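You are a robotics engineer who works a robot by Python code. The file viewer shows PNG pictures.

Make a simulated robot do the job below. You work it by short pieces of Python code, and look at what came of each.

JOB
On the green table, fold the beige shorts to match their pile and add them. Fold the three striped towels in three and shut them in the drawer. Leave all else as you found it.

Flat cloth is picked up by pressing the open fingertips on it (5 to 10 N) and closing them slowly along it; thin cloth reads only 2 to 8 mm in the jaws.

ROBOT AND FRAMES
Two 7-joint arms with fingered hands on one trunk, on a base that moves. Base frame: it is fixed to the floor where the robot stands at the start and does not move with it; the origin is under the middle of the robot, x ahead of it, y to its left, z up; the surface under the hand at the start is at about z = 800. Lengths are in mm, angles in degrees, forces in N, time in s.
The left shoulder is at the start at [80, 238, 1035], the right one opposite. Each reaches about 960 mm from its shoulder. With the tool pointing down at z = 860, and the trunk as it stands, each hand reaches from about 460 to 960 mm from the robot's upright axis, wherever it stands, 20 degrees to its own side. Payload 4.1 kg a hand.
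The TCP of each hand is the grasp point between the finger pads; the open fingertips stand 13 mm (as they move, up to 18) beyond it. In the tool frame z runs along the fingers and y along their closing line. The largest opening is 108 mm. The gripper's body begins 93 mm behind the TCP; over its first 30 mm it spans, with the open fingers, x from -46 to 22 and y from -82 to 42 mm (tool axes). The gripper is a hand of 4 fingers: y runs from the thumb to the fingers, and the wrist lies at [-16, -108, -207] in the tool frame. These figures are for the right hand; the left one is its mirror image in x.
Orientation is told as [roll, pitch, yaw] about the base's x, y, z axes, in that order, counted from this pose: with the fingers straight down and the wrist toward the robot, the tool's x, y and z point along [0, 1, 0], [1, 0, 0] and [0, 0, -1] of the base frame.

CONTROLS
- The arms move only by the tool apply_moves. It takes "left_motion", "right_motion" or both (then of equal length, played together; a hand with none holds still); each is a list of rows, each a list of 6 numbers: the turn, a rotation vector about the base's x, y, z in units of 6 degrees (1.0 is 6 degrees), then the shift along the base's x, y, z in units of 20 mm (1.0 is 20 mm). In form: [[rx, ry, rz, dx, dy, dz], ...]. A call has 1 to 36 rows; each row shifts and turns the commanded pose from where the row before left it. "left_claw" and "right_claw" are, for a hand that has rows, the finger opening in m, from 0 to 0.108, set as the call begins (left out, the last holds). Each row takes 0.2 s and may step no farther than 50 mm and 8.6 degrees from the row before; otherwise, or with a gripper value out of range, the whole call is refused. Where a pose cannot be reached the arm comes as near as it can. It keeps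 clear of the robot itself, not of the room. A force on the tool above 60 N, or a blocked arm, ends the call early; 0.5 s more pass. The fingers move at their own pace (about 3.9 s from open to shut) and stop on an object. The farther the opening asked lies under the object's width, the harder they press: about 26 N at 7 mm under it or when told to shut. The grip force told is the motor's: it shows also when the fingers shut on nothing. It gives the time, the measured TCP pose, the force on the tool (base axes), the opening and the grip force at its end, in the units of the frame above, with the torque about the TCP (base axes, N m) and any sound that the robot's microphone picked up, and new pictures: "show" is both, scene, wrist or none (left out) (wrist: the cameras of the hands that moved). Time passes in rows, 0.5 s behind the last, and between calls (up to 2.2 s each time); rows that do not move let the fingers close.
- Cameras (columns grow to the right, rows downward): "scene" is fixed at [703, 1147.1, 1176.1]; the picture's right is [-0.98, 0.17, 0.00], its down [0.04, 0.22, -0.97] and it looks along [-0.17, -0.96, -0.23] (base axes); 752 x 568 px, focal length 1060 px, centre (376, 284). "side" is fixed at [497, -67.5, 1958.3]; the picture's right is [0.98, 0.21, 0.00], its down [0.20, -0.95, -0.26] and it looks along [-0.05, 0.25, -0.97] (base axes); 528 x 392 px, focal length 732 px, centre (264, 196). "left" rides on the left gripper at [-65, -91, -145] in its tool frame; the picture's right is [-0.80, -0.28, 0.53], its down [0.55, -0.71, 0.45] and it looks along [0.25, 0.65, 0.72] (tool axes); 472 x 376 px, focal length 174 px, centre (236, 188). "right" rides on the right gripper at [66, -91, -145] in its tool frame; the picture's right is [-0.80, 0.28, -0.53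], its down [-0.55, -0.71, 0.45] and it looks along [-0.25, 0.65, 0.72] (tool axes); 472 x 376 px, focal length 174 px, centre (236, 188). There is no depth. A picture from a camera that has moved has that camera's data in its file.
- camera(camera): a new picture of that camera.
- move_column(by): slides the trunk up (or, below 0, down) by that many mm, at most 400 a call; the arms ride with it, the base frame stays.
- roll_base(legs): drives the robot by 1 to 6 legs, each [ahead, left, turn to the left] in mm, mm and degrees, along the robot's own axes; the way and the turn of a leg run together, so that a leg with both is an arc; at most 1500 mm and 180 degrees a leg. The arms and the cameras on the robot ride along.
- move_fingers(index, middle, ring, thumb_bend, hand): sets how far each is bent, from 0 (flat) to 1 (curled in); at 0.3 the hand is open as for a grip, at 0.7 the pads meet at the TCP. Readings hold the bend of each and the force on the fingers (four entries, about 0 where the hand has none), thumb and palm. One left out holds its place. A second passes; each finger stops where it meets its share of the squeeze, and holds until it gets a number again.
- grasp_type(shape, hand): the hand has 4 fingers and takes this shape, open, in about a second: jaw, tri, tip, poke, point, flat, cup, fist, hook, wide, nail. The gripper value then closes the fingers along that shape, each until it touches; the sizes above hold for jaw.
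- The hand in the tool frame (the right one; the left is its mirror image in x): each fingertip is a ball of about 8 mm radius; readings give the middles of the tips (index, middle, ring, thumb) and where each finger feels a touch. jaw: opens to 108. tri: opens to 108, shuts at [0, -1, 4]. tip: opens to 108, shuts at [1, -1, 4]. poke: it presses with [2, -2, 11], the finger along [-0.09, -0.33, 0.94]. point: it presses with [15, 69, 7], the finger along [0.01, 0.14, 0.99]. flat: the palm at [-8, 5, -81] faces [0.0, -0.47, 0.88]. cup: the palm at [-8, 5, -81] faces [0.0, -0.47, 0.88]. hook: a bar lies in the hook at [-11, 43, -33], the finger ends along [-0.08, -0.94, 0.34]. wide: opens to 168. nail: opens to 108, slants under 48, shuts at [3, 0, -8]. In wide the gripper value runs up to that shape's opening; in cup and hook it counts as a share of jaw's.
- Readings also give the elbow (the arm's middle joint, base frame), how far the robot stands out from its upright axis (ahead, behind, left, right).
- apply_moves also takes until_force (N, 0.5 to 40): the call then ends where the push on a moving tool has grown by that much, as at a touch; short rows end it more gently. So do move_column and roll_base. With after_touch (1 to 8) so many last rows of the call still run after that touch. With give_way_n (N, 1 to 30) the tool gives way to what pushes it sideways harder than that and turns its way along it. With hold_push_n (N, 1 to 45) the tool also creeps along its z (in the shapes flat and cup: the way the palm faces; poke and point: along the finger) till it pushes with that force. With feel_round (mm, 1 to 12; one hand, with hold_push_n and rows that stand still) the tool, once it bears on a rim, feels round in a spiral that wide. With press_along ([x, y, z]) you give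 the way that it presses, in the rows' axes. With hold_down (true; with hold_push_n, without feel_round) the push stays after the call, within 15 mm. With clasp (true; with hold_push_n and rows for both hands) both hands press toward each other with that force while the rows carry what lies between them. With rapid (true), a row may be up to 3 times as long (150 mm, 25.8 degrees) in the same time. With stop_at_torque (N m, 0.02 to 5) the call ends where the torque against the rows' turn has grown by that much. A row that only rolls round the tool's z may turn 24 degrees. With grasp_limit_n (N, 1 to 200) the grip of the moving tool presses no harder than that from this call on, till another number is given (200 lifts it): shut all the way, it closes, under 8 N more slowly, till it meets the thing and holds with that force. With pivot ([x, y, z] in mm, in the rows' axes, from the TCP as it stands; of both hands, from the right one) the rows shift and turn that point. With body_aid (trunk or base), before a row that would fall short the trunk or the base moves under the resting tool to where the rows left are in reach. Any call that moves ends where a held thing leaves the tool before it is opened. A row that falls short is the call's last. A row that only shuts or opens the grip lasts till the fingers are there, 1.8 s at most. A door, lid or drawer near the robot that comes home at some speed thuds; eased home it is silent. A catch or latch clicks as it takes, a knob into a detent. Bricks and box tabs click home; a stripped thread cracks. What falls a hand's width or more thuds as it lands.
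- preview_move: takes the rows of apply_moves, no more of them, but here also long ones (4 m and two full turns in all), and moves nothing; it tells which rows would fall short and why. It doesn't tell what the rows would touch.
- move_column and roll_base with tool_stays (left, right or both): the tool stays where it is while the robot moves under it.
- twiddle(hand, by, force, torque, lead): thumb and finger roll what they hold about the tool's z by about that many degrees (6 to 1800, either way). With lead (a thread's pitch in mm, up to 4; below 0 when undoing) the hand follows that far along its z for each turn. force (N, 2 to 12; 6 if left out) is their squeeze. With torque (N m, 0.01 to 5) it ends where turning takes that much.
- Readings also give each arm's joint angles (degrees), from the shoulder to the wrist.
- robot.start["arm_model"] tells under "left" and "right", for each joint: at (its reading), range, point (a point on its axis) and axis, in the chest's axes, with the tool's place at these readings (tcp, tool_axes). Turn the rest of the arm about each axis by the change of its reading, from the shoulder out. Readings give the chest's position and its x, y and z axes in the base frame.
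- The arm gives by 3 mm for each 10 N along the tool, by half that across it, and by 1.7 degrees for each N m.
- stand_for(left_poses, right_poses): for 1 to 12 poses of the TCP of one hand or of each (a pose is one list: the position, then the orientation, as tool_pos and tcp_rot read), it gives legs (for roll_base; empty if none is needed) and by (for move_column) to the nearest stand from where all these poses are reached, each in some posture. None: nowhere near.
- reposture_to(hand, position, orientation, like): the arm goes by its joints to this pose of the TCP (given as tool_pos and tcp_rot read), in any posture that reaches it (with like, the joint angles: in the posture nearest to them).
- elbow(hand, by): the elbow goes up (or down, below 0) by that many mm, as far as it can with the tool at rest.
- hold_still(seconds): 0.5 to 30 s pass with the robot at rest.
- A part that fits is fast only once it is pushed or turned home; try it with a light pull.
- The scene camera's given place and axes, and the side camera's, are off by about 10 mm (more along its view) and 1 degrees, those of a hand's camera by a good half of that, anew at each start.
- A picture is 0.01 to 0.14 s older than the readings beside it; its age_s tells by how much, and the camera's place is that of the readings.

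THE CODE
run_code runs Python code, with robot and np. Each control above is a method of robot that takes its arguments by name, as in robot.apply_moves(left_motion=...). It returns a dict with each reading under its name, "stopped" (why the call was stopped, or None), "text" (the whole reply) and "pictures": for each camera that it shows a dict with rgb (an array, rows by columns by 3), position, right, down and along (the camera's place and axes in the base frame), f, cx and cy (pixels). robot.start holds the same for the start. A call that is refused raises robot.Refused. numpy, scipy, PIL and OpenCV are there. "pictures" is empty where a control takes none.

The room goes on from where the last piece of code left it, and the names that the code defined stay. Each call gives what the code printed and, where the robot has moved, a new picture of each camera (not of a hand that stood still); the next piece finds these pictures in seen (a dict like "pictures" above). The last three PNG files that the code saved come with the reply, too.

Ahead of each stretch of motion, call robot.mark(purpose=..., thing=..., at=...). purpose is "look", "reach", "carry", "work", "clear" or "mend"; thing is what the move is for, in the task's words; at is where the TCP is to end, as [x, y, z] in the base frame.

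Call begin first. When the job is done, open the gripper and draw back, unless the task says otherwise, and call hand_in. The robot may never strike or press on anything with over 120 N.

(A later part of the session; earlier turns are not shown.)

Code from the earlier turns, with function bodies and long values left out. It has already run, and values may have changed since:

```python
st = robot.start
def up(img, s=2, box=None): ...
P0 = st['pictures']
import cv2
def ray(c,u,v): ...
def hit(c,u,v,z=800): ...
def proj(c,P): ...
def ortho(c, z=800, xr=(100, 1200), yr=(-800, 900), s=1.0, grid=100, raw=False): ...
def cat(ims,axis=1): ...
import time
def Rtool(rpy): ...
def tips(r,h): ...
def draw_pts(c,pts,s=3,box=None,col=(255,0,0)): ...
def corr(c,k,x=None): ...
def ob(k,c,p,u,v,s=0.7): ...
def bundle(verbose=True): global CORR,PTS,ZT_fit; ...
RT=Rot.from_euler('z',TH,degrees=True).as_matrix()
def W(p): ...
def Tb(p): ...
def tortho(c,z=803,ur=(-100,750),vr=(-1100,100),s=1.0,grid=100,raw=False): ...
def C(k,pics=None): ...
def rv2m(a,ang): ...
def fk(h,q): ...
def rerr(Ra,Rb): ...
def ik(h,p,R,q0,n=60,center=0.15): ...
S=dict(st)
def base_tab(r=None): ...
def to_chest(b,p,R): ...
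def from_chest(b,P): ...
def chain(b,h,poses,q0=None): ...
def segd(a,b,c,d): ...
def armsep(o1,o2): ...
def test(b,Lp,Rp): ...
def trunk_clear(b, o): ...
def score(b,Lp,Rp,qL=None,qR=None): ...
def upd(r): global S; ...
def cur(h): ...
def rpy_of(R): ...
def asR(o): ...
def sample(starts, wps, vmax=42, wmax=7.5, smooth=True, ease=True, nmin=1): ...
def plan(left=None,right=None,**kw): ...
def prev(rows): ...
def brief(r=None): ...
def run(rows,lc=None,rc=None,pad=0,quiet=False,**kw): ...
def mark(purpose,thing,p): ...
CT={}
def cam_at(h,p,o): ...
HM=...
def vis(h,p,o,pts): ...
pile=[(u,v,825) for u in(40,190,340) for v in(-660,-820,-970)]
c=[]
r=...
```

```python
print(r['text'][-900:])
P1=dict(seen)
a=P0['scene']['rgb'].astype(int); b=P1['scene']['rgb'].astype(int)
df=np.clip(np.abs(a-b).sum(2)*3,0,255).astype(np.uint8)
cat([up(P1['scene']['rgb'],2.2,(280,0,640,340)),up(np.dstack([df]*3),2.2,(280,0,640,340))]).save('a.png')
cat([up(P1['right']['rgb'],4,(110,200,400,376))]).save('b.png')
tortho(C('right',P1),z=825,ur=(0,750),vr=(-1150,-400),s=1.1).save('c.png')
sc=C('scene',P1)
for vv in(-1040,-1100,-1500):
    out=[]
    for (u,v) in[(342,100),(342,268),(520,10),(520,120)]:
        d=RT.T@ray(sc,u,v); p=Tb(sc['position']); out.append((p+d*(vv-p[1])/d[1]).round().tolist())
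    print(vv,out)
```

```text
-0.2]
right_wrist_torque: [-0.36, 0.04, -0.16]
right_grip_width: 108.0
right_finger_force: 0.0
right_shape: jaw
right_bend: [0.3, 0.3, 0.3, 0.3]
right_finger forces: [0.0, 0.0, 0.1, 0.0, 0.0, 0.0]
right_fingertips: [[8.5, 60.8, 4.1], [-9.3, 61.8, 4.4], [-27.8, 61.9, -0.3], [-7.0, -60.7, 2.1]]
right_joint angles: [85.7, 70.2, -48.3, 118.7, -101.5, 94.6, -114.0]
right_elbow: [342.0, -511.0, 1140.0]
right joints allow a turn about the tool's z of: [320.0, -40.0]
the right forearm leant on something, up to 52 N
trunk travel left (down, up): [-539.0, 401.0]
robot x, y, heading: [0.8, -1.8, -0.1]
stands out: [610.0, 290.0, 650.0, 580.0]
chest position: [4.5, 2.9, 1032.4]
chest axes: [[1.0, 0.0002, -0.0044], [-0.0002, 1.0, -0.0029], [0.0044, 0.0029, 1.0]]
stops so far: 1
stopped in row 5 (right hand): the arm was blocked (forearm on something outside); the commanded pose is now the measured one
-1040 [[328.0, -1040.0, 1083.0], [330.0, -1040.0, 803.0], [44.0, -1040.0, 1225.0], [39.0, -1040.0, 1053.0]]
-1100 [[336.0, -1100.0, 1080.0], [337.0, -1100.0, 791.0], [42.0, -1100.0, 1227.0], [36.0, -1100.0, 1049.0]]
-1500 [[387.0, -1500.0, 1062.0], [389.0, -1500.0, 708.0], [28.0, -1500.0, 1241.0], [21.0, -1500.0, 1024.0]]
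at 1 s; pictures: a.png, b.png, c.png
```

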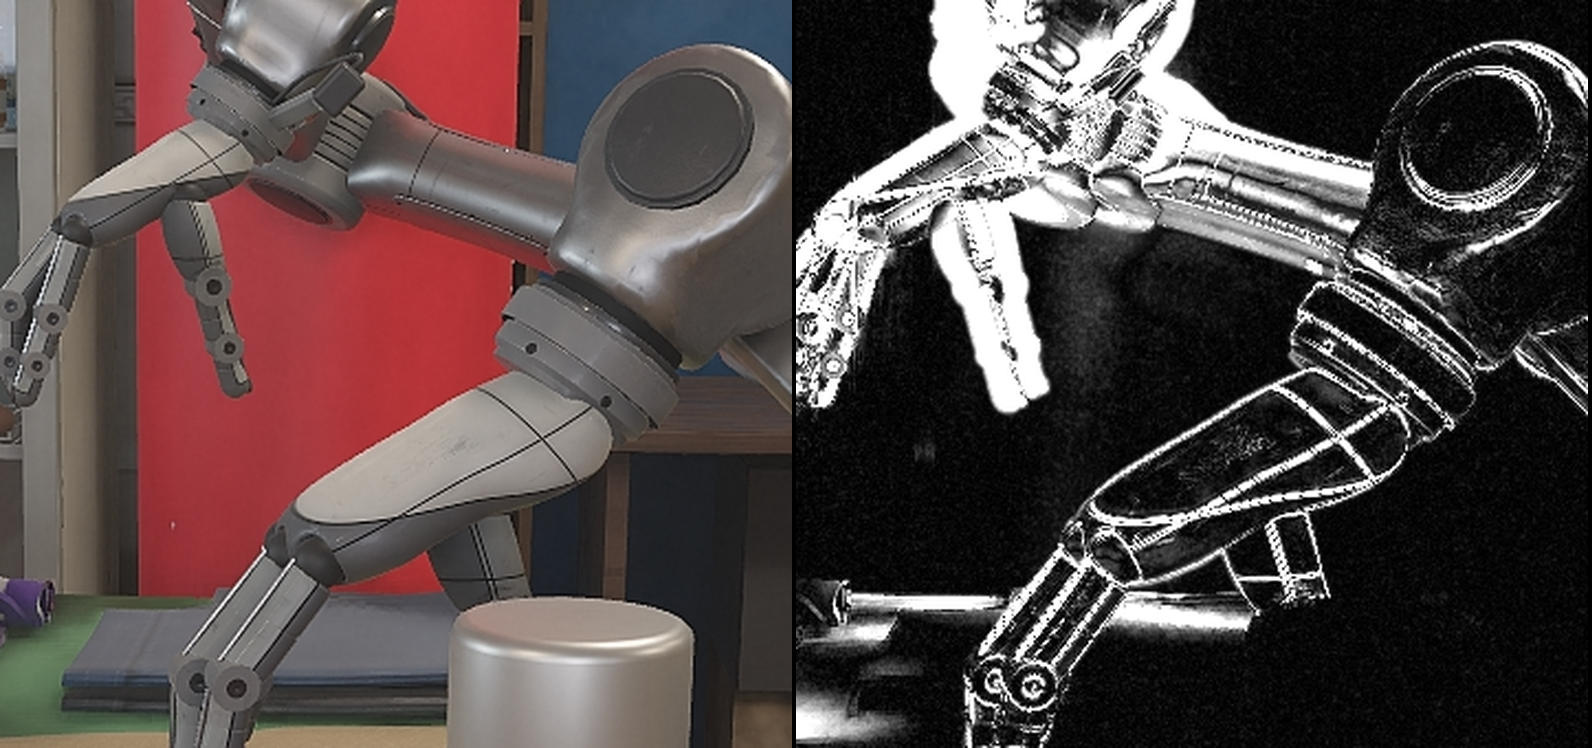

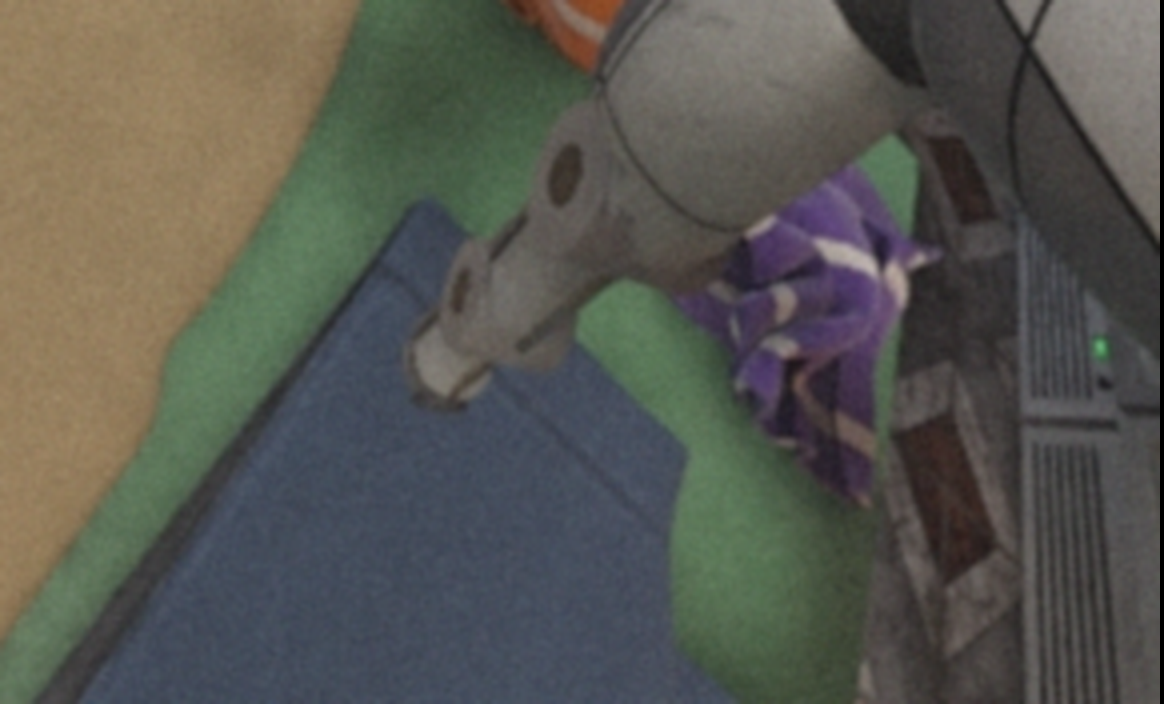

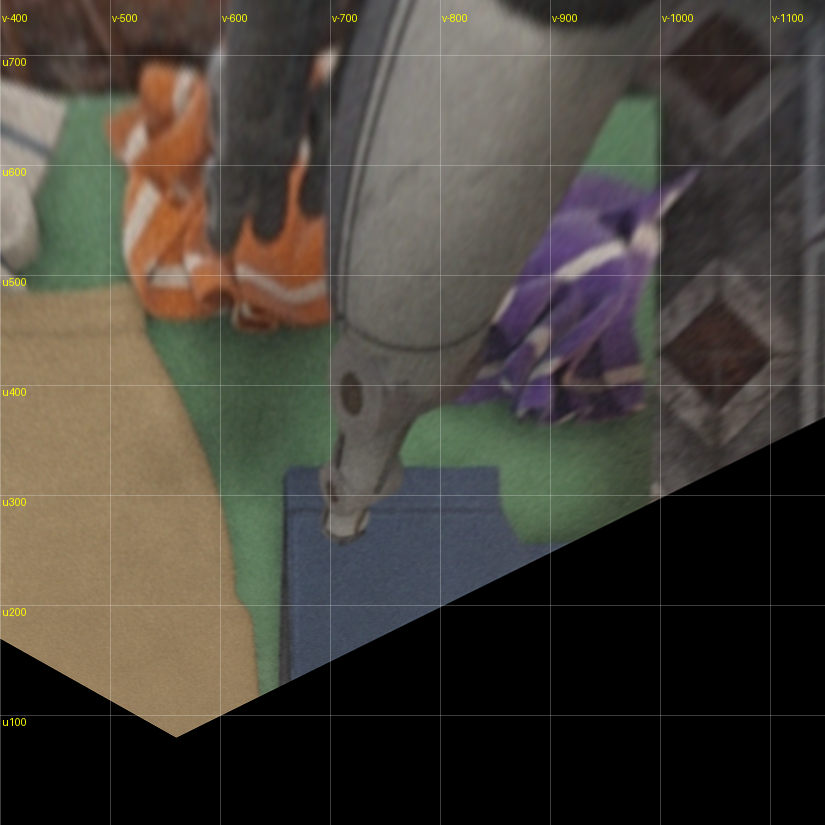

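```python
def boxd(P,lo,hi): return np.linalg.norm(np.maximum(np.maximum(np.array(lo)-P,P-np.array(hi)),0),axis=-1)
def arm_pts(o):
    t=np.linspace(0,1,7)[:,None]; p=o[2]
    return np.vstack([p[1]+(p[3]-p[1])*t,p[3]+(p[4]-p[3])*t,p[4]+(p[5]-p[4])*t,p[5]+(o[3]-p[5])*t[:4]])
def obs_clear(o):
    P=arm_pts(o)
    pil=boxd(P,(0,-1500,0),(350,-1035,3000)).min()
    bot=np.hypot(np.maximum(np.hypot(P[:,0]-70,P[:,1]-115)-42,0),np.maximum(P[:,2]-1045,0)).min()
    nb=boxd(P[:21],(-170,60,0),(700,900,930)).min()
    return min(pil,bot,nb)
nearP=[((62,-40,818),(0,0,-5)),((88,-331,1080),(10,0,0)),((88,-618,840),(20,0,5))]
farP=[((448,-146,818),(0,0,-22)),((422,-331,1000),(10,0,0)),((422,-528,840),(20,0,22))]
def ev(b,Lp,Rp):
    e,mg,el,sep,tc,L,R=score(b,Lp,Rp); oc=min(obs_clear(o) for o in L+R)
    return min(mg/8,(el-15)/20,(sep-130)/60,(tc-220)/60,(oc-70)/50)-e/5,(round(e),round(mg),round(el),round(sep),round(tc),round(oc))
def search(fn,lo,hi,T=25,seed=0):
    rng=np.random.default_rng(seed); lo=np.array(lo,float); hi=np.array(hi,float); res=[]; t0=time.time()
    while time.time()-t0<T:
        f=(time.time()-t0)/T
        if f<0.35 or not res: x=rng.uniform(lo,hi)
        else: x=np.clip(res[rng.integers(min(4,len(res)))][1]+rng.normal(size=len(lo))*(hi-lo)*0.15*(1.1-f),lo,hi)
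        s,info=fn(x); res.append((s,x,info)); res.sort(key=lambda a:-a[0])
    for s,x,info in res[:4]: print(round(s,2),x.round(),info)
    return res
print('C'); rc_=search(lambda x:ev(x,nearP,farP),(-450,-600,10,1030),(-275,-330,60,1400))
print('B'); rb_=search(lambda x:ev(x,farP,nearP),(-450,-450,-50,1030),(-275,-250,0,1400))
```

```text
C
-0.29 [-287. -584.   43. 1144.] (0, 2, 12, 112, 277, 101)
-0.31 [-285. -588.   43. 1147.] (0, 2, 9, 115, 275, 103)
-0.32 [-284. -582.   43. 1143.] (0, 2, 13, 111, 274, 99)
-0.36 [-300. -583.   44. 1136.] (0, 2, 10, 109, 283, 99)
B
-1.4 [-287. -250.  -23. 1076.] (0, 4, 44, 50, 283, 0)
-1.4 [-288. -250.  -24. 1069.] (0, 4, 45, 48, 281, 0)
-1.4 [-286. -250.  -23. 1070.] (0, 4, 44, 49, 281, 0)
-1.4 [-286. -252.  -24. 1077.] (0, 3, 48, 48, 281, 0)
at 1 s; pictures: none, as the robot has not moved
```

```python
def ev2(x,D=260):
    b=x[:4]
    nP=[((62,-40,818),(0,0,-5)),((88,-331+D/2,1055),(0,0,0)),((88,-618+D,840),(20,0,5))]
    fP=[((448,-146,818),(0,0,-22)),((422,-331+D/2,950),(0,0,0)),((422,-528+D,840),(20,0,22))]
    e,mg,el,sep,tc,L,R=score(b,nP,fP)
    oc=min(obs_clear(o) for o in (L[0],L[1],R[0],R[1]))
    for o in (R[1],R[2]):
        oc=min(oc,obs_clear((o[0],o[1],o[2]-[0,D,0],o[3]-[0,D,0])))
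    return min(mg/8,(el-15)/20,(sep-130)/60,(tc-220)/60,(oc-70)/25)-e/5,(round(e),round(mg),round(el),round(sep),round(tc),round(oc))
r2=search(ev2,(-450,-550,10,1030),(-285,-280,55,1350),T=40)
for b in [(-330,-400,35,1130),(-320,-400,35,1200),(-320,-380,30,1200),(-310,-420,40,1130)]: print(b,ev2(b))
```

```text
1.6 [-310. -536.   55. 1204.] (0, 21, 47, 248, 316, 110)
1.58 [-317. -526.   55. 1211.] (0, 19, 47, 248, 319, 109)
1.58 [-313. -525.   55. 1215.] (0, 19, 47, 248, 315, 109)
1.58 [-315. -523.   55. 1216.] (0, 19, 48, 248, 315, 109)
(-330, -400, 35, 1130) (np.float64(-1.0133569924545252), (0, 7, 54, 182, 316, 45))
(-320, -400, 35, 1200) (np.float64(-0.7717556378150906), (0, 4, 51, 223, 306, 51))
(-320, -380, 30, 1200) (np.float64(-3.266832309345961), (11, 2, 48, 223, 308, 45))
(-310, -420, 40, 1130) (np.float64(-0.9246026109996216), (0, 7, 61, 175, 295, 47))
at 1 s; pictures: none, as the robot has not moved
```

```python
print(ev2((-325,-520,52,1200)))
cs=C('side',P0)
for z in(250,300,350): print(z,[hit(cs,u/3,v/3,z).round().tolist()[:2] for u,v in[(135,592),(400,640),(500,810)]])
rows=plan(right=[((390,-380,990),(0,0,0))]); t=prev(rows).split('\n')[0]; print(t)
if 'short' not in t:
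    mark('reach','beige shorts, left end of the waistband',(448,-146,818))
    r=run(rows,rc=56)
```

```text
(np.float64(1.2703248789047499), (0, 20, 44, 248, 325, 102))
250 [[-103.0, 260.0], [114.0, 263.0], [223.0, 145.0]]
300 [[-86.0, 250.0], [125.0, 253.0], [231.0, 139.0]]
350 [[-68.0, 241.0], [137.0, 243.0], [239.0, 133.0]]
every row is in reach
t=3.3 stop=None
 left: p=[120.4, -95.8, 930.4] rpy=[-0.1, 0.0, 15.3] F=[-0.6, 2.0, 0.5] w=107.6 gf=0.0 ff=[0.1, 0.0, 0.0, 0.0, 0.0, 0.0] elb=[-200.0, 28.0, 905.0] q=[28, 63, 3, 141, 64, -108, 51]
 right: p=[390.6, -382.0, 990.1] rpy=[0.0, 0.1, -0.5] F=[0.3, 0.2, -0.1] w=55.6 gf=0.1 ff=[0.0, 0.1, 0.0, 0.0, 0.1, 0.0] elb=[241.0, -726.0, 1142.0] q=[98, 32, -62, 74, -119, 97, -107]
 base=[-277.2, -580.1, 15.1, 1032.3]
 right joints allow a turn about the tool's z of: [70.0, -50.0]
 the right forearm leant on something, up to 13 N
 stops so far: 1
at 3 s; pictures: scene, right, side
```

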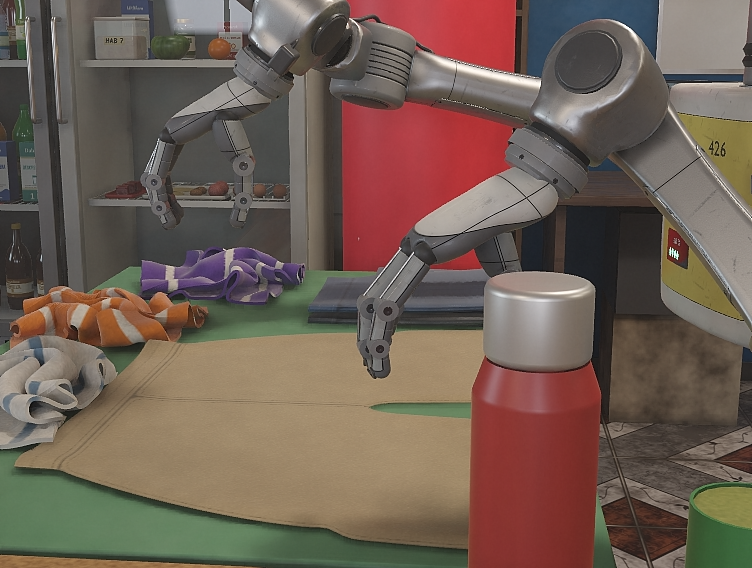

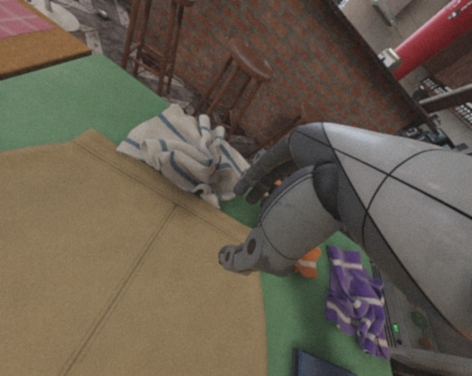

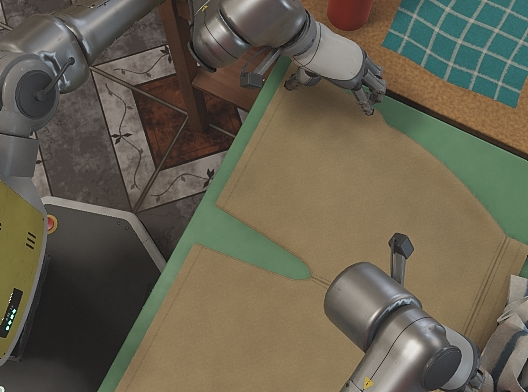

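```python
def leg_to(u,v,hd):
    b=base_tab(); th=np.radians(hd-b[2]); a=np.radians(b[2])+th/2
    d=np.array([u-b[0],v-b[1]]); k=1 if abs(th)<1e-6 else (th/2)/np.sin(th/2)
    return [round(float(k*(d[0]*np.cos(a)+d[1]*np.sin(a))),1),round(float(k*(-d[0]*np.sin(a)+d[1]*np.cos(a))),1),round(float(np.degrees(th)),1)]
mark('reach','beige shorts, left edge',(62,-40,818))
r=upd(robot.move_column(by=168,tool_stays='both')); brief(r)
if not r['stopped']:
    l=leg_to(-322,-520,52); print(l)
    r=upd(robot.roll_base(legs=[l],tool_stays='both')); brief(r)
```

```text
t=6.3 stop=None
 left: p=[119.9, -95.3, 929.2] rpy=[-0.1, 0.0, 15.3] F=[0.7, -1.1, 1.0] w=107.6 gf=0.1 ff=[0.0, 0.0, 0.0, 0.0, 0.0, 0.0] elb=[-277.0, -19.0, 973.0] q=[8, 53, -8, 138, 37, -91, 43]
 right: p=[390.2, -381.1, 989.2] rpy=[0.2, -0.1, -0.4] F=[0.5, 0.0, 0.2] w=55.6 gf=0.1 ff=[0.0, 0.0, 0.0, 0.0, 0.0, 0.0] elb=[252.0, -732.0, 1215.0] q=[85, 29, -68, 80, -129, 88, -98]
 base=[-277.2, -580.1, 15.1, 1199.4]
 stops so far: 1
[-4.2, 76.1, 36.9]
t=12.1 stop=None
 left: p=[120.6, -95.8, 930.8] rpy=[-0.2, 0.2, 15.6] F=[-1.9, -0.8, 0.6] w=107.6 gf=0.0 ff=[0.0, 0.0, 0.0, 0.1, 0.1, 0.0] elb=[-287.0, -48.0, 980.0] q=[51, 14, -49, 107, 30, -89, 38]
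 right: p=[391.8, -381.3, 989.4] rpy=[0.3, 0.0, 0.1] F=[-0.4, 1.1, 0.3] w=55.6 gf=0.0 ff=[0.1, 0.0, 0.1, 0.0, 0.0, 0.0] elb=[273.0, -723.0, 1280.0] q=[63, 93, -65, 111, -119, 81, -89]
 base=[-321.7, -518.3, 52.4, 1200.5]
 stops so far: 1
at 12 s; pictures: scene, side
```

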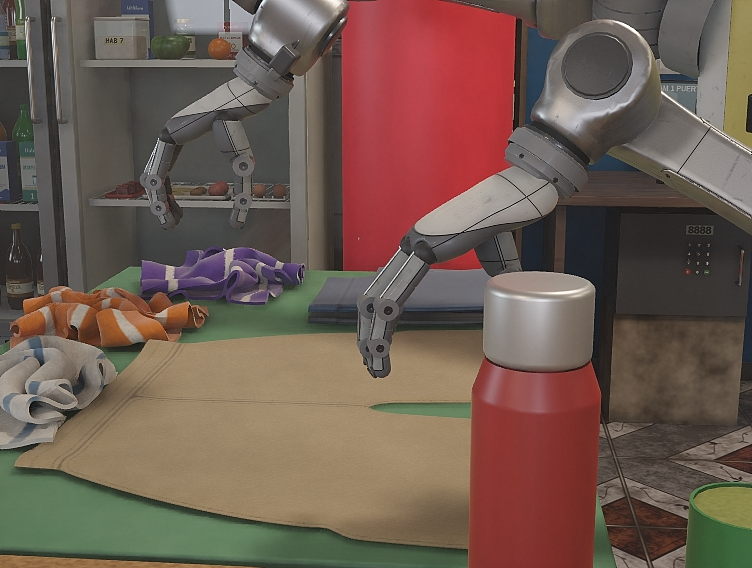

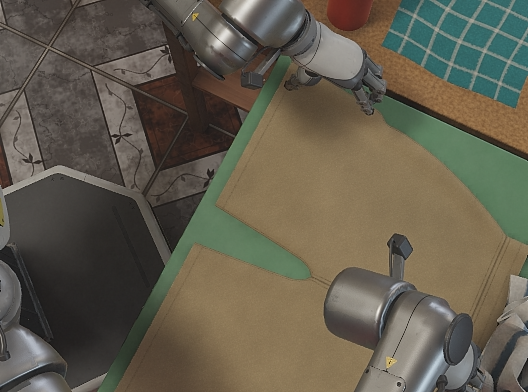

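```python
Lw=[((66,-42,850),(0,0,-5)),((66,-42,818),None),((92,-45,818),None),((92,-100,990),(0,0,-3)),((92,-201,1055),(0,0,0)),((92,-300,990),(10,0,3)),((92,-358,840),(20,0,5))]
Rw=[((448,-146,850),(0,0,-22)),((448,-146,818),None),((422,-136,818),None),((418,-160,900),(0,0,-12)),((420,-201,950),(0,0,0)),((422,-245,900),(10,0,12)),((422,-268,840),(20,0,22))]
tx=robot.preview_move(**{h+'_motion':np.round(v,4).tolist() for h,v in plan(Lw,Rw).items()})['text']; print(tx[:700])
if 'short' not in tx:
    mark('reach','beige shorts, hem corner and waistband corner',(66,-42,850))
    r=run(plan([((85,-65,900),(0,0,3)),Lw[0]],[((430,-220,915),(0,0,-15)),Rw[0]]),lc=56,pad=2)
```

```text
every row is in reach
left fingertips at the last pose, as now bent (base frame): [[473.0, 98.0, 834.0], [477.0, 115.0, 841.0], [479.0, 131.0, 850.0], [355.0, 134.0, 841.0]]
right fingertips at the last pose, as now bent (base frame): [[789.0, 129.0, 841.0], [792.0, 112.0, 834.0], [794.0, 95.0, 832.0], [720.0, 110.0, 838.0]]
t=15.3 stop=None
 left: p=[64.8, -42.8, 851.2] rpy=[0.1, -0.3, -5.1] F=[2.5, 2.1, 0.3] w=56.0 gf=0.1 ff=[0.0, 0.0, 0.1, 0.0, 0.1, 0.0] elb=[-375.0, -21.0, 963.0] q=[43, 25, -48, 106, 45, -72, 11]
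 right: p=[447.0, -146.4, 851.5] rpy=[0.1, 0.1, -21.9] F=[0.3, -0.6, 0.1] w=55.6 gf=0.2 ff=[0.0, 0.0, 0.0, 0.0, 0.0, 0.0] elb=[265.0, -438.0, 1151.0] q=[69, 45, -68, 54, -132, 86, -81]
 base=[-321.7, -518.3, 52.4, 1200.5]
 left_mean force: [2.65, 1.09, 1.67]
 right_mean force: [-0.17, -0.02, -0.06]
 left joints allow a turn about the tool's z of: [190.0, -100.0]
 right joints allow a turn about the tool's z of: [30.0, -80.0]
 stops so far: 1
at 15 s; pictures: scene, right, left, side
```

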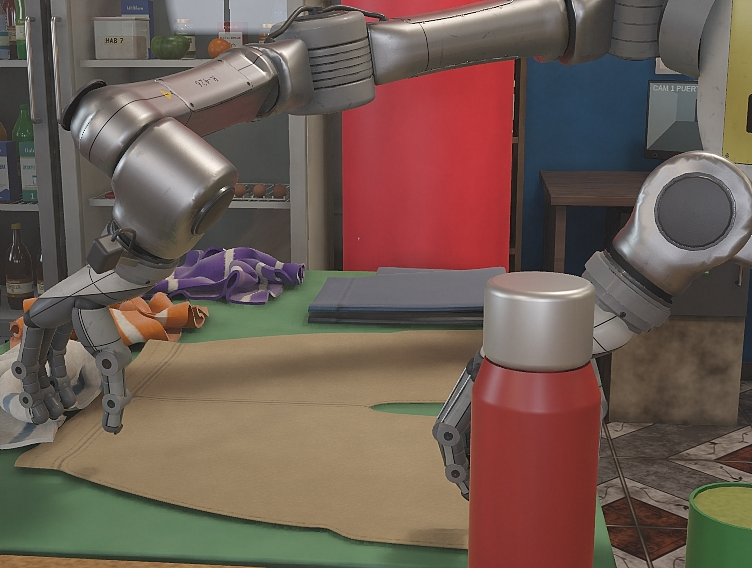

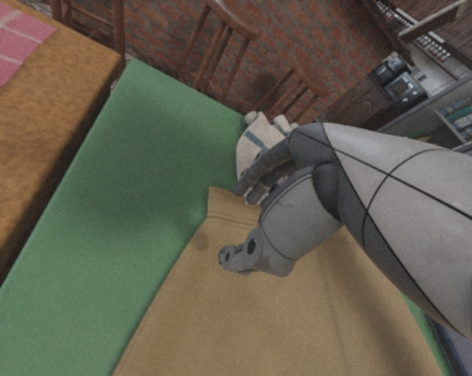

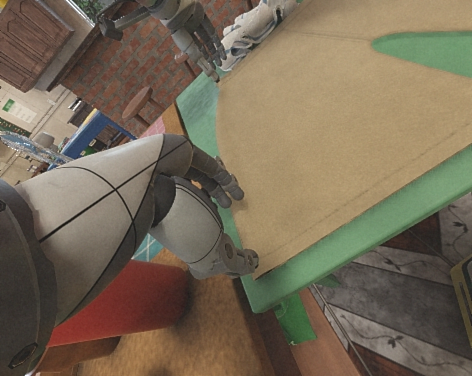

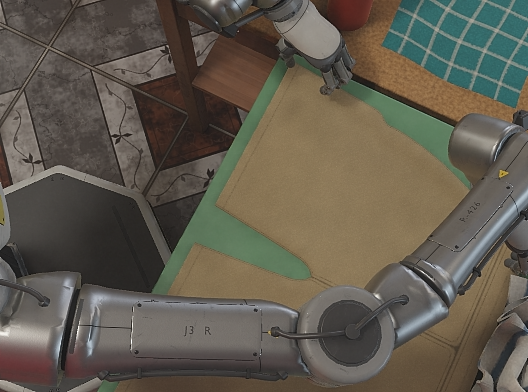

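```python
def touchpts(h,z=806):
    t=tips(S,h).copy(); t[:,2]=z; return t
cat([draw_pts(C('left'),touchpts('left'),4,(170,150,400,376)),draw_pts(C('right'),touchpts('right'),5,(150,130,300,310))]).save('a.png')
up(seen['scene']['rgb'],6,(295,255,525,335)).save('b.png')
sc=C('scene')
for n,(u,v,z) in dict(nr=(505,268,829),hem=(378,268,822),wr=(327,278,825),wl=(308,305,825),foot=(308,323,803)).items(): print(n,Tb(hit(sc,u,v,z)).round())
print(Tb(touchpts('left')).round(),Tb(touchpts('right')).round())
```

```text
nr [  59. -941.  829.]
hem [ 260. -955.  822.]
wr [ 329. -857.  825.]
wl [ 330. -681.  825.]
foot [ 329. -669.  803.]
[[ 99. -54. 806.]
 [102. -36. 806.]
 [104. -20. 806.]
 [ 29. -35. 806.]] [[ 482. -152.  806.]
 [ 476. -169.  806.]
 [ 471. -184.  806.]
 [ 412. -136.  806.]]
at 15 s; pictures: a.png, b.png
```

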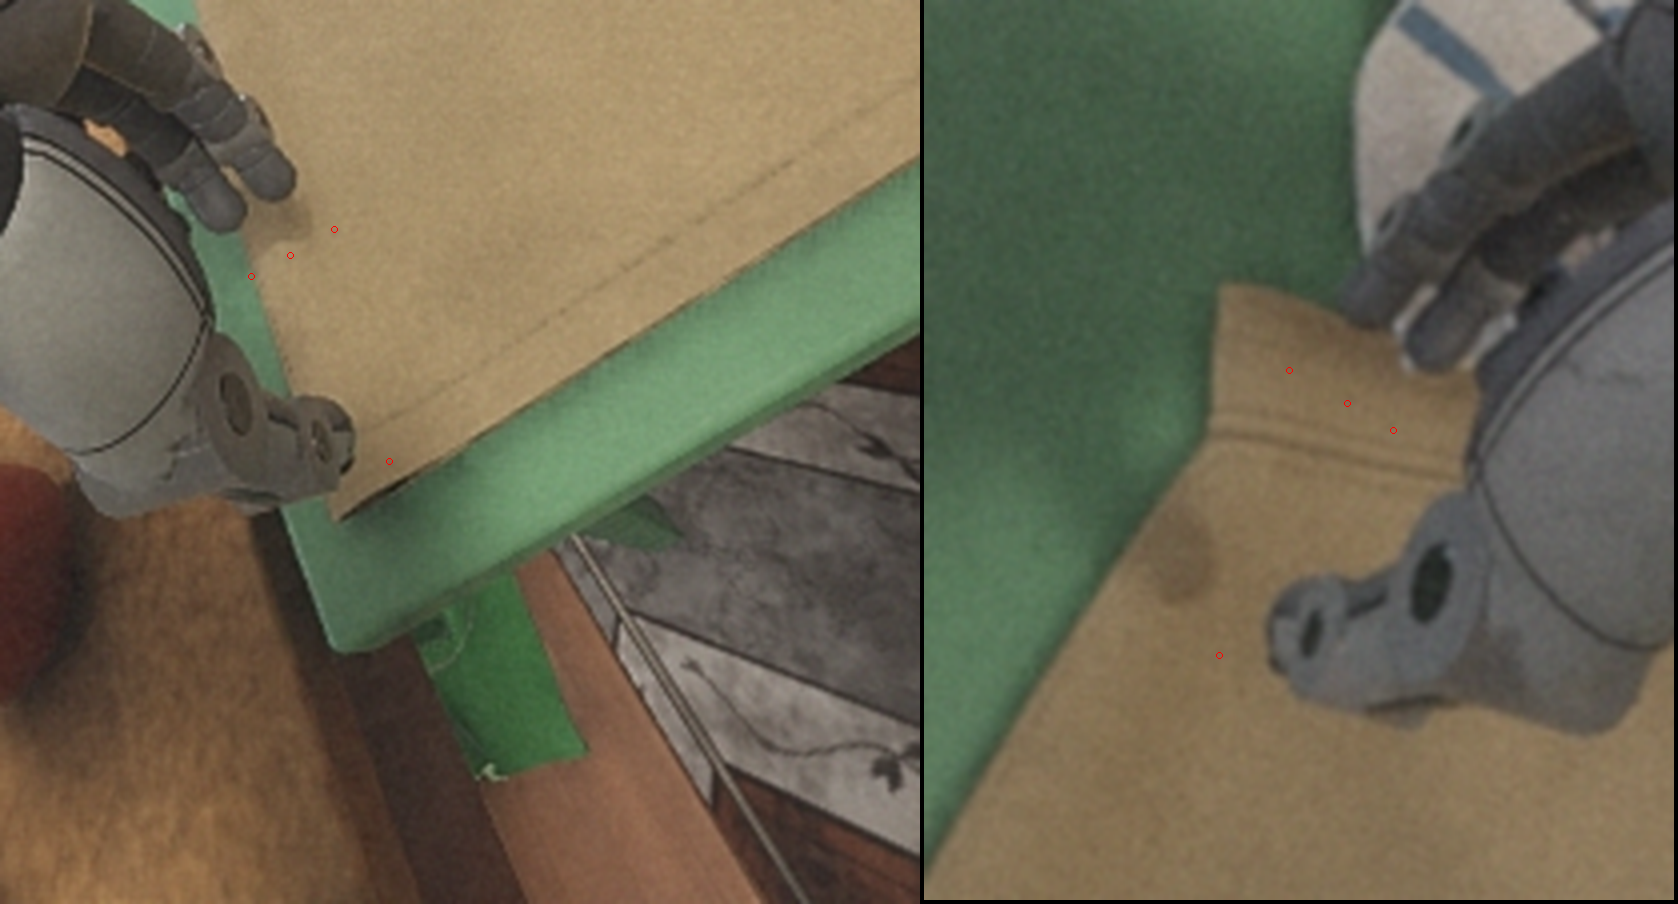

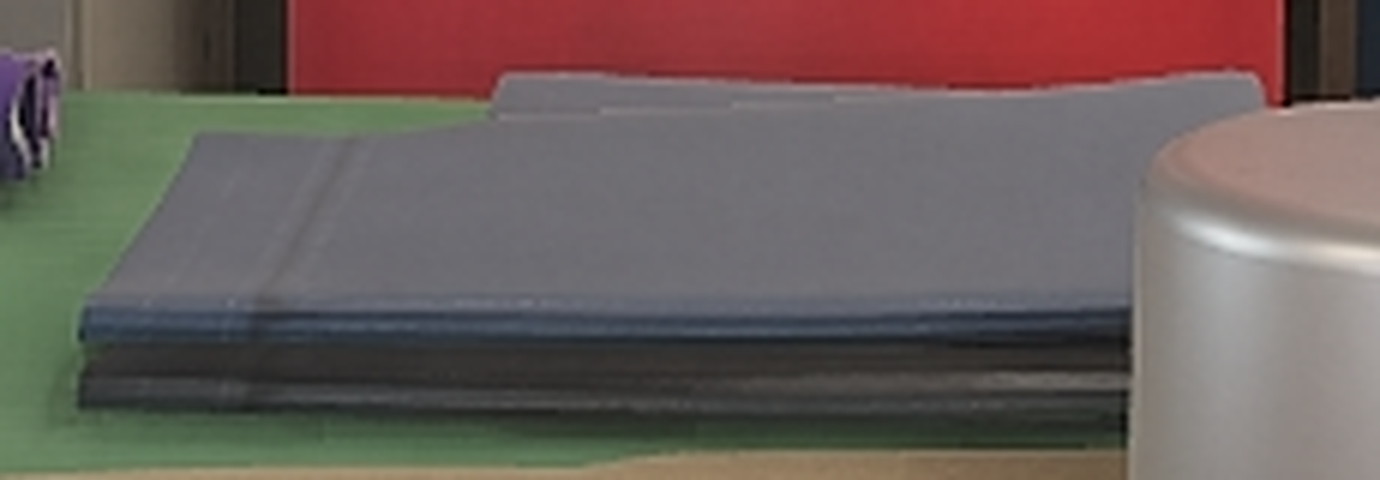

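```python
mark('reach','beige shorts, hem corner and waistband corner',(66,-42,818))
r=run(plan([((68,-42,826),(0,0,-5))],[((449,-144,826),(0,0,-22))],vmax=14),quiet=True)
Z=lambda n,hs=('left','right'):{h:np.zeros((n,6)) for h in hs}
r=run(Z(6),hold_push_n=7)
print(Tb(tips(S,'left')).round(1),Tb(tips(S,'right')).round(1))
```

```text
t=17.6 stop=None
 left: p=[67.2, -41.5, 816.0] rpy=[0.0, 0.2, -5.1] F=[1.4, 0.7, 2.4] w=56.0 gf=0.1 ff=[0.0, 0.0, 0.0, 0.0, 0.0, 0.1] elb=[-375.0, -30.0, 952.0] q=[42, 24, -49, 102, 44, -69, 8]
 right: p=[448.9, -143.5, 815.1] rpy=[0.1, -0.2, -21.9] F=[-0.9, -1.1, 6.8] w=55.8 gf=0.1 ff=[0.1, 0.1, 0.0, 0.1, 0.0, 0.0] elb=[255.0, -426.0, 1132.0] q=[68, 42, -69, 48, -134, 82, -81]
 base=[-321.6, -518.4, 52.4, 1200.6]
 left_mean force: [0.87, -0.17, 1.6]
 right_mean force: [-0.3, 0.49, 1.6]
 left joints allow a turn about the tool's z of: [180.0, -110.0]
 right joints allow a turn about the tool's z of: [20.0, -80.0]
 stops so far: 1
[[101.6 -52.7 812.8]
 [104.1 -34.8 811.7]
 [106.6 -18.9 815.8]
 [ 31.3 -34.  813.3]] [[ 483.9 -149.1  810.7]
 [ 477.9 -166.1  811.4]
 [ 473.  -181.3  815.2]
 [ 414.3 -133.1  812.1]]
at 18 s; pictures: scene, right, left, side
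```

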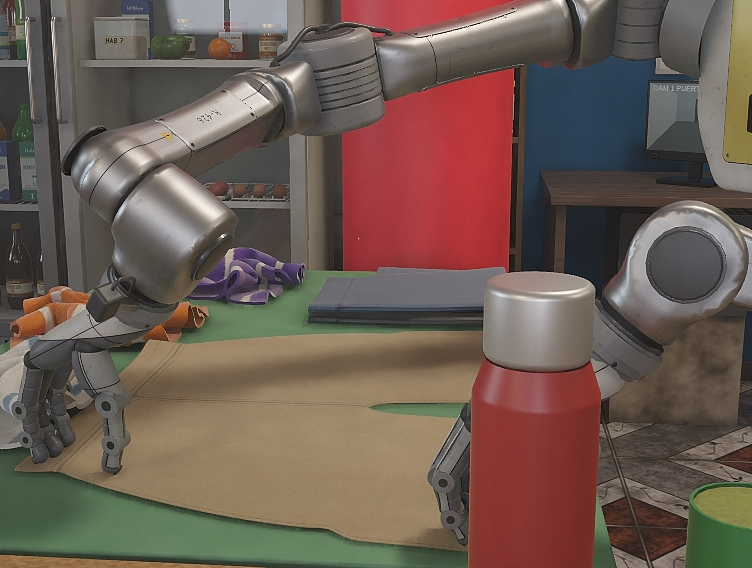

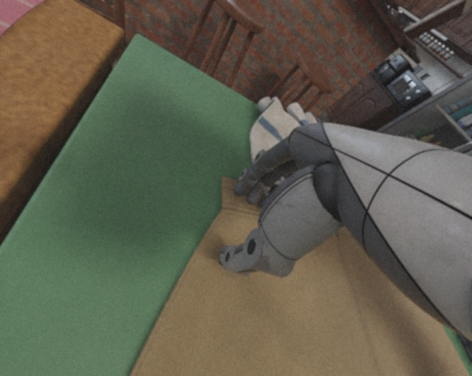

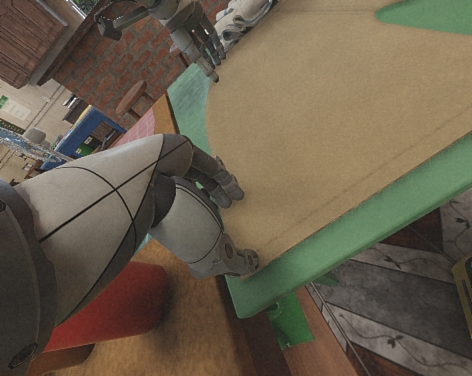

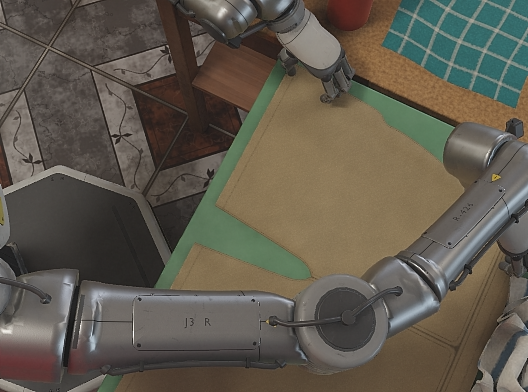

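```python
r=run(Z(4),hold_push_n=7)
print(Tb(tips(S,'left')).round(1),Tb(tips(S,'right')).round(1))
```

```text
t=18.9 stop=None
 left: p=[67.1, -41.4, 814.9] rpy=[0.1, 0.0, -5.1] F=[1.1, 0.5, 6.1] w=56.2 gf=0.1 ff=[0.1, 0.0, 0.0, 0.0, 0.0, 0.0] elb=[-375.0, -31.0, 951.0] q=[41, 24, -49, 102, 44, -68, 8]
 right: p=[448.7, -143.6, 815.3] rpy=[-0.1, -0.5, -22.1] F=[-1.8, -1.4, 7.6] w=55.6 gf=0.0 ff=[0.1, 0.0, 0.1, 0.1, 0.1, 0.1] elb=[254.0, -424.0, 1132.0] q=[68, 42, -69, 48, -134, 83, -81]
 base=[-321.7, -518.3, 52.4, 1200.6]
 left_mean force: [1.36, 0.14, 5.2]
 right_mean force: [-1.72, -0.29, 6.98]
 left joints allow a turn about the tool's z of: [180.0, -110.0]
 right joints allow a turn about the tool's z of: [20.0, -80.0]
 stops so far: 1
[[102.4 -53.5 810.7]
 [103.9 -34.6 810.7]
 [106.5 -18.8 814.8]
 [ 31.6 -35.7 811.9]] [[ 484.7 -148.8  810.5]
 [ 479.1 -165.5  811.8]
 [ 472.6 -181.4  815.7]
 [ 414.2 -133.1  812.1]]
at 19 s; pictures: scene, side
```

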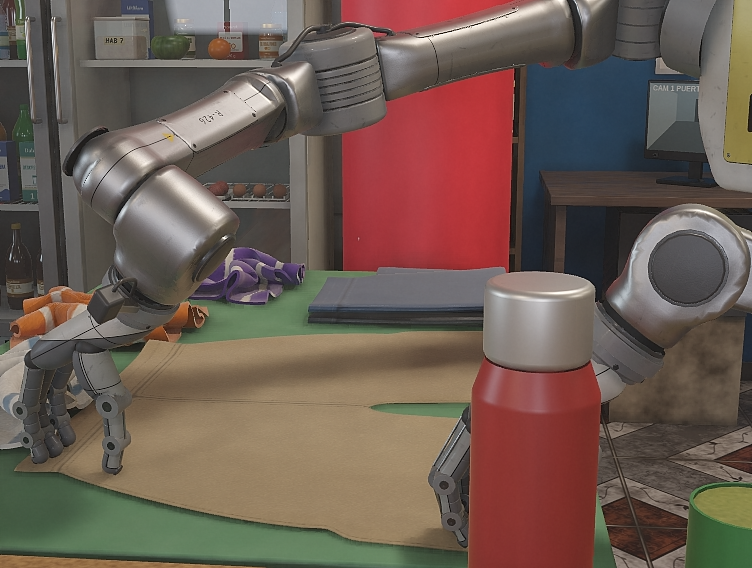

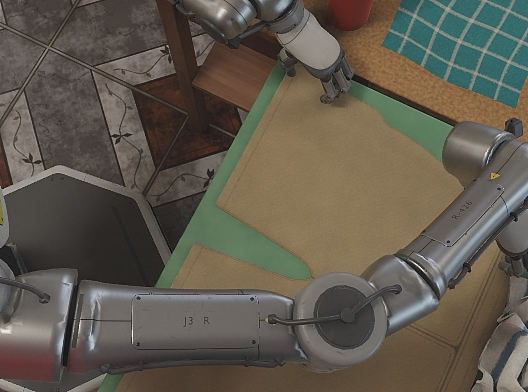

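```python
def shift_rows(d,n,pad=0):
    row=np.r_[0,0,0,(RT@np.array(d,float))/20/n]; return np.vstack([np.tile(row,(n,1)),np.zeros((pad,6))])
def dirv(a): return np.array([np.cos(np.radians(a)),np.sin(np.radians(a)),0])
mark('work','pinch the beige shorts',(93,-44,815))
r=run({'left':shift_rows(26*dirv(-5),10,4),'right':shift_rows(-26*dirv(-22),10,4)},lc=0,rc=0,hold_push_n=7)
print(Tb(tips(S,'left')).round(1),Tb(tips(S,'right')).round(1))
cat([up(seen['left']['rgb'],3,(150,80,400,320)) if 0 else up(robot.camera(camera='left')['pictures']['left']['rgb'],3.5,(150,100,370,320)),up(robot.camera(camera='right')['pictures']['right']['rgb'],3.5,(130,100,350,320))]).save('a.png')
```

```text
t=22.2 stop=None
 left: p=[92.4, -43.4, 815.8] rpy=[0.0, 0.3, -5.0] F=[0.6, -0.7, 5.5] w=0.0 gf=25.4 ff=[0.0, 0.0, 0.0, 0.0, 0.1, 0.1] elb=[-351.0, -34.0, 957.0] q=[44, 21, -50, 98, 44, -68, 8]
 right: p=[423.9, -133.7, 816.4] rpy=[-0.2, 0.0, -22.0] F=[-1.6, 0.2, 6.5] w=0.0 gf=25.8 ff=[0.1, 0.1, 0.1, 0.0, 0.0, 0.0] elb=[253.0, -421.0, 1132.0] q=[68, 41, -70, 51, -133, 85, -78]
 base=[-321.7, -518.3, 52.4, 1200.5]
 left_mean force: [-0.44, 0.06, 7.14]
 right_mean force: [-0.45, -0.72, 6.81]
 left joints allow a turn about the tool's z of: [110.0, -110.0]
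 right joints allow a turn about the tool's z of: [30.0, -80.0]
 stops so far: 1
[[ 93.9 -53.4 810.8]
 [ 98.7 -35.8 810.9]
 [ 94.6 -16.6 815. ]
 [ 78.6 -41.6 812.4]] [[ 430.6 -125.4  812.9]
 [ 425.4 -143.4  811.3]
 [ 415.3 -159.5  816.4]
 [ 412.8 -129.9  811.7]]
at 22 s; pictures: scene, right, left, side, a.png
```

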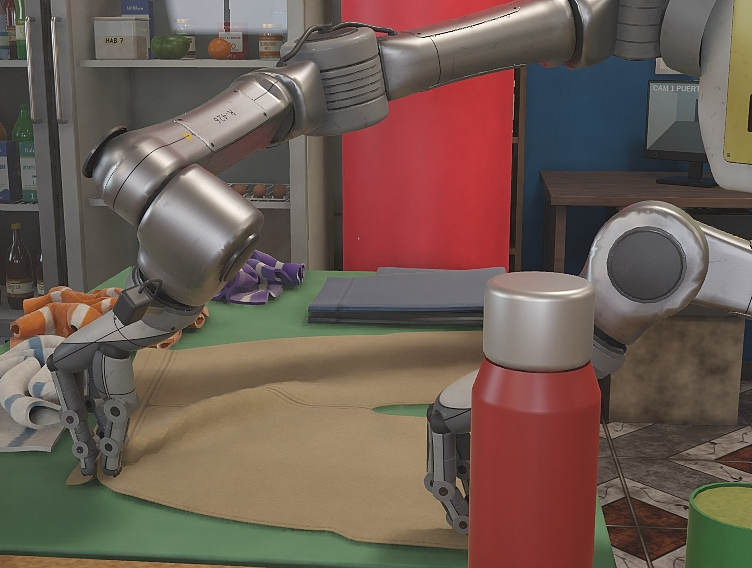

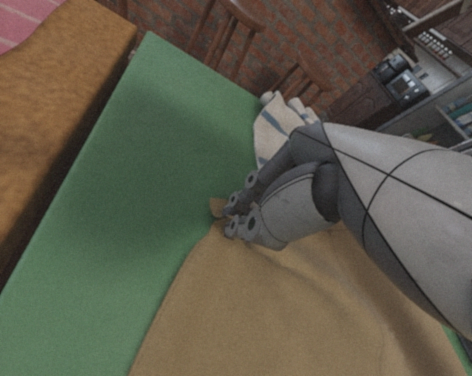

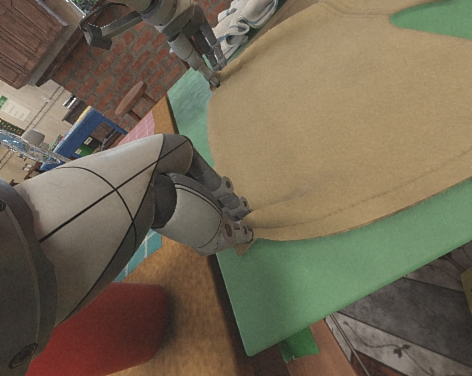

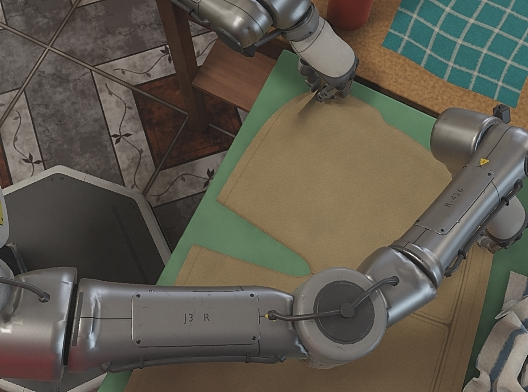

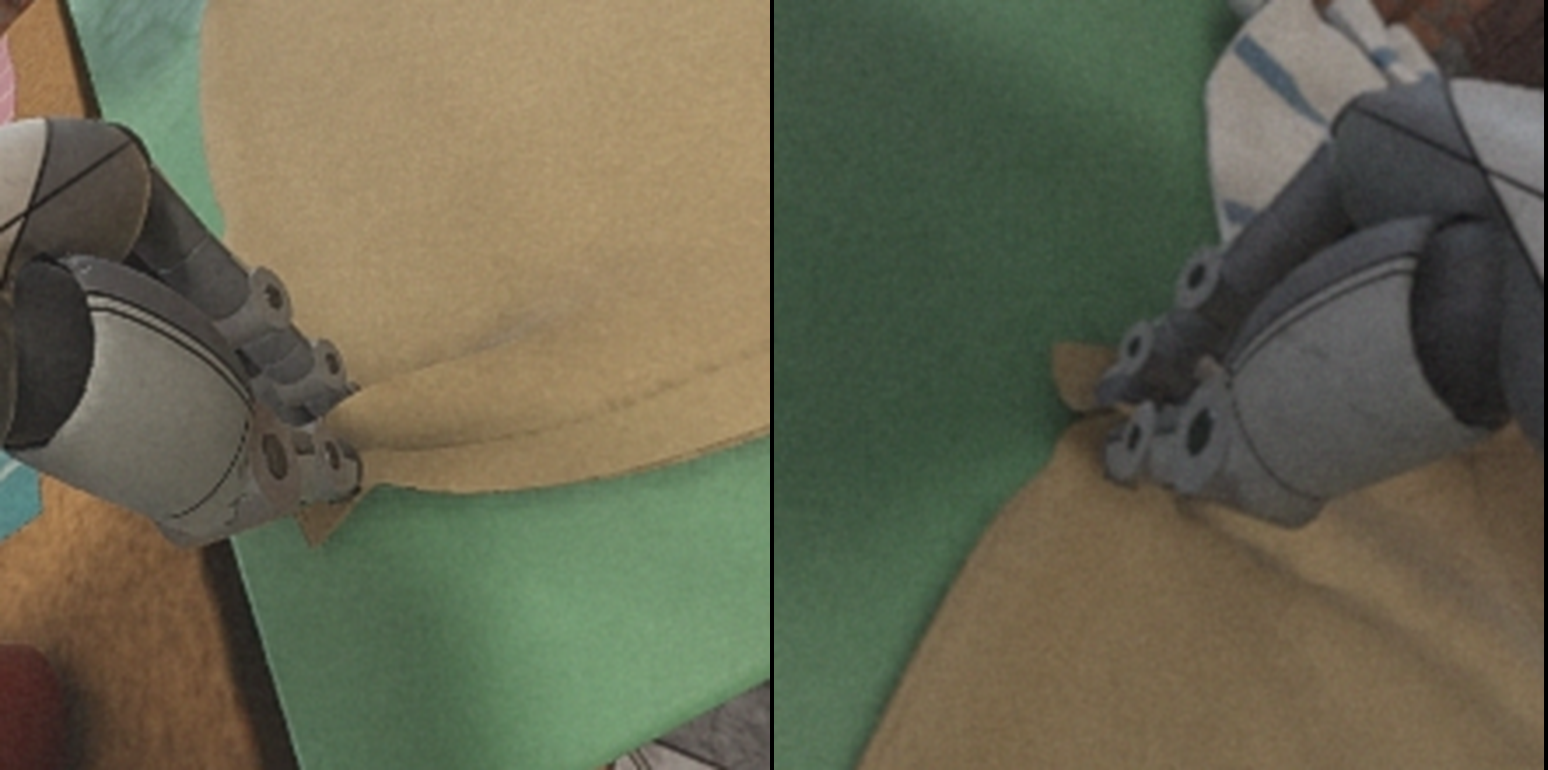

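```python
Lw=[((92,-62,900),(0,0,-4)),((92,-115,995),(0,0,-2)),((92,-201,1050),(0,0,0))]
Rw=[((424,-143,865),(0,0,-17)),((424,-167,915),(0,0,-10)),((424,-205,948),(0,0,-3))]
rows=plan(Lw,Rw,vmax=28); print(len(rows['left']),prev(rows).split('\n')[0])
mark('work','fold the beige shorts in half lengthwise',(92,-618,840))
r=run(rows)
```

```text
12 every row is in reach
t=25.3 stop=None
 left: p=[92.9, -201.4, 1048.2] rpy=[0.0, -0.2, -0.1] F=[1.2, 1.5, -1.0] w=0.0 gf=26.5 ff=[0.0, 0.0, 0.0, 0.0, 0.1, 0.1] elb=[-241.0, -29.0, 1049.0] q=[63, 13, -47, 122, 47, -99, 43]
 right: p=[424.6, -205.6, 944.5] rpy=[0.3, -0.1, -3.5] F=[-0.9, 0.6, -1.3] w=0.0 gf=26.0 ff=[0.0, 0.1, 0.0, 0.1, 0.0, 0.0] elb=[300.0, -547.0, 1217.0] q=[71, 65, -69, 83, -126, 85, -89]
 base=[-321.7, -518.3, 52.4, 1200.4]
 left joints allow a turn about the tool's z of: [220.0, -120.0]
 right joints allow a turn about the tool's z of: [100.0, -60.0]
 stops so far: 1
at 25 s; pictures: scene, right, left, side
```

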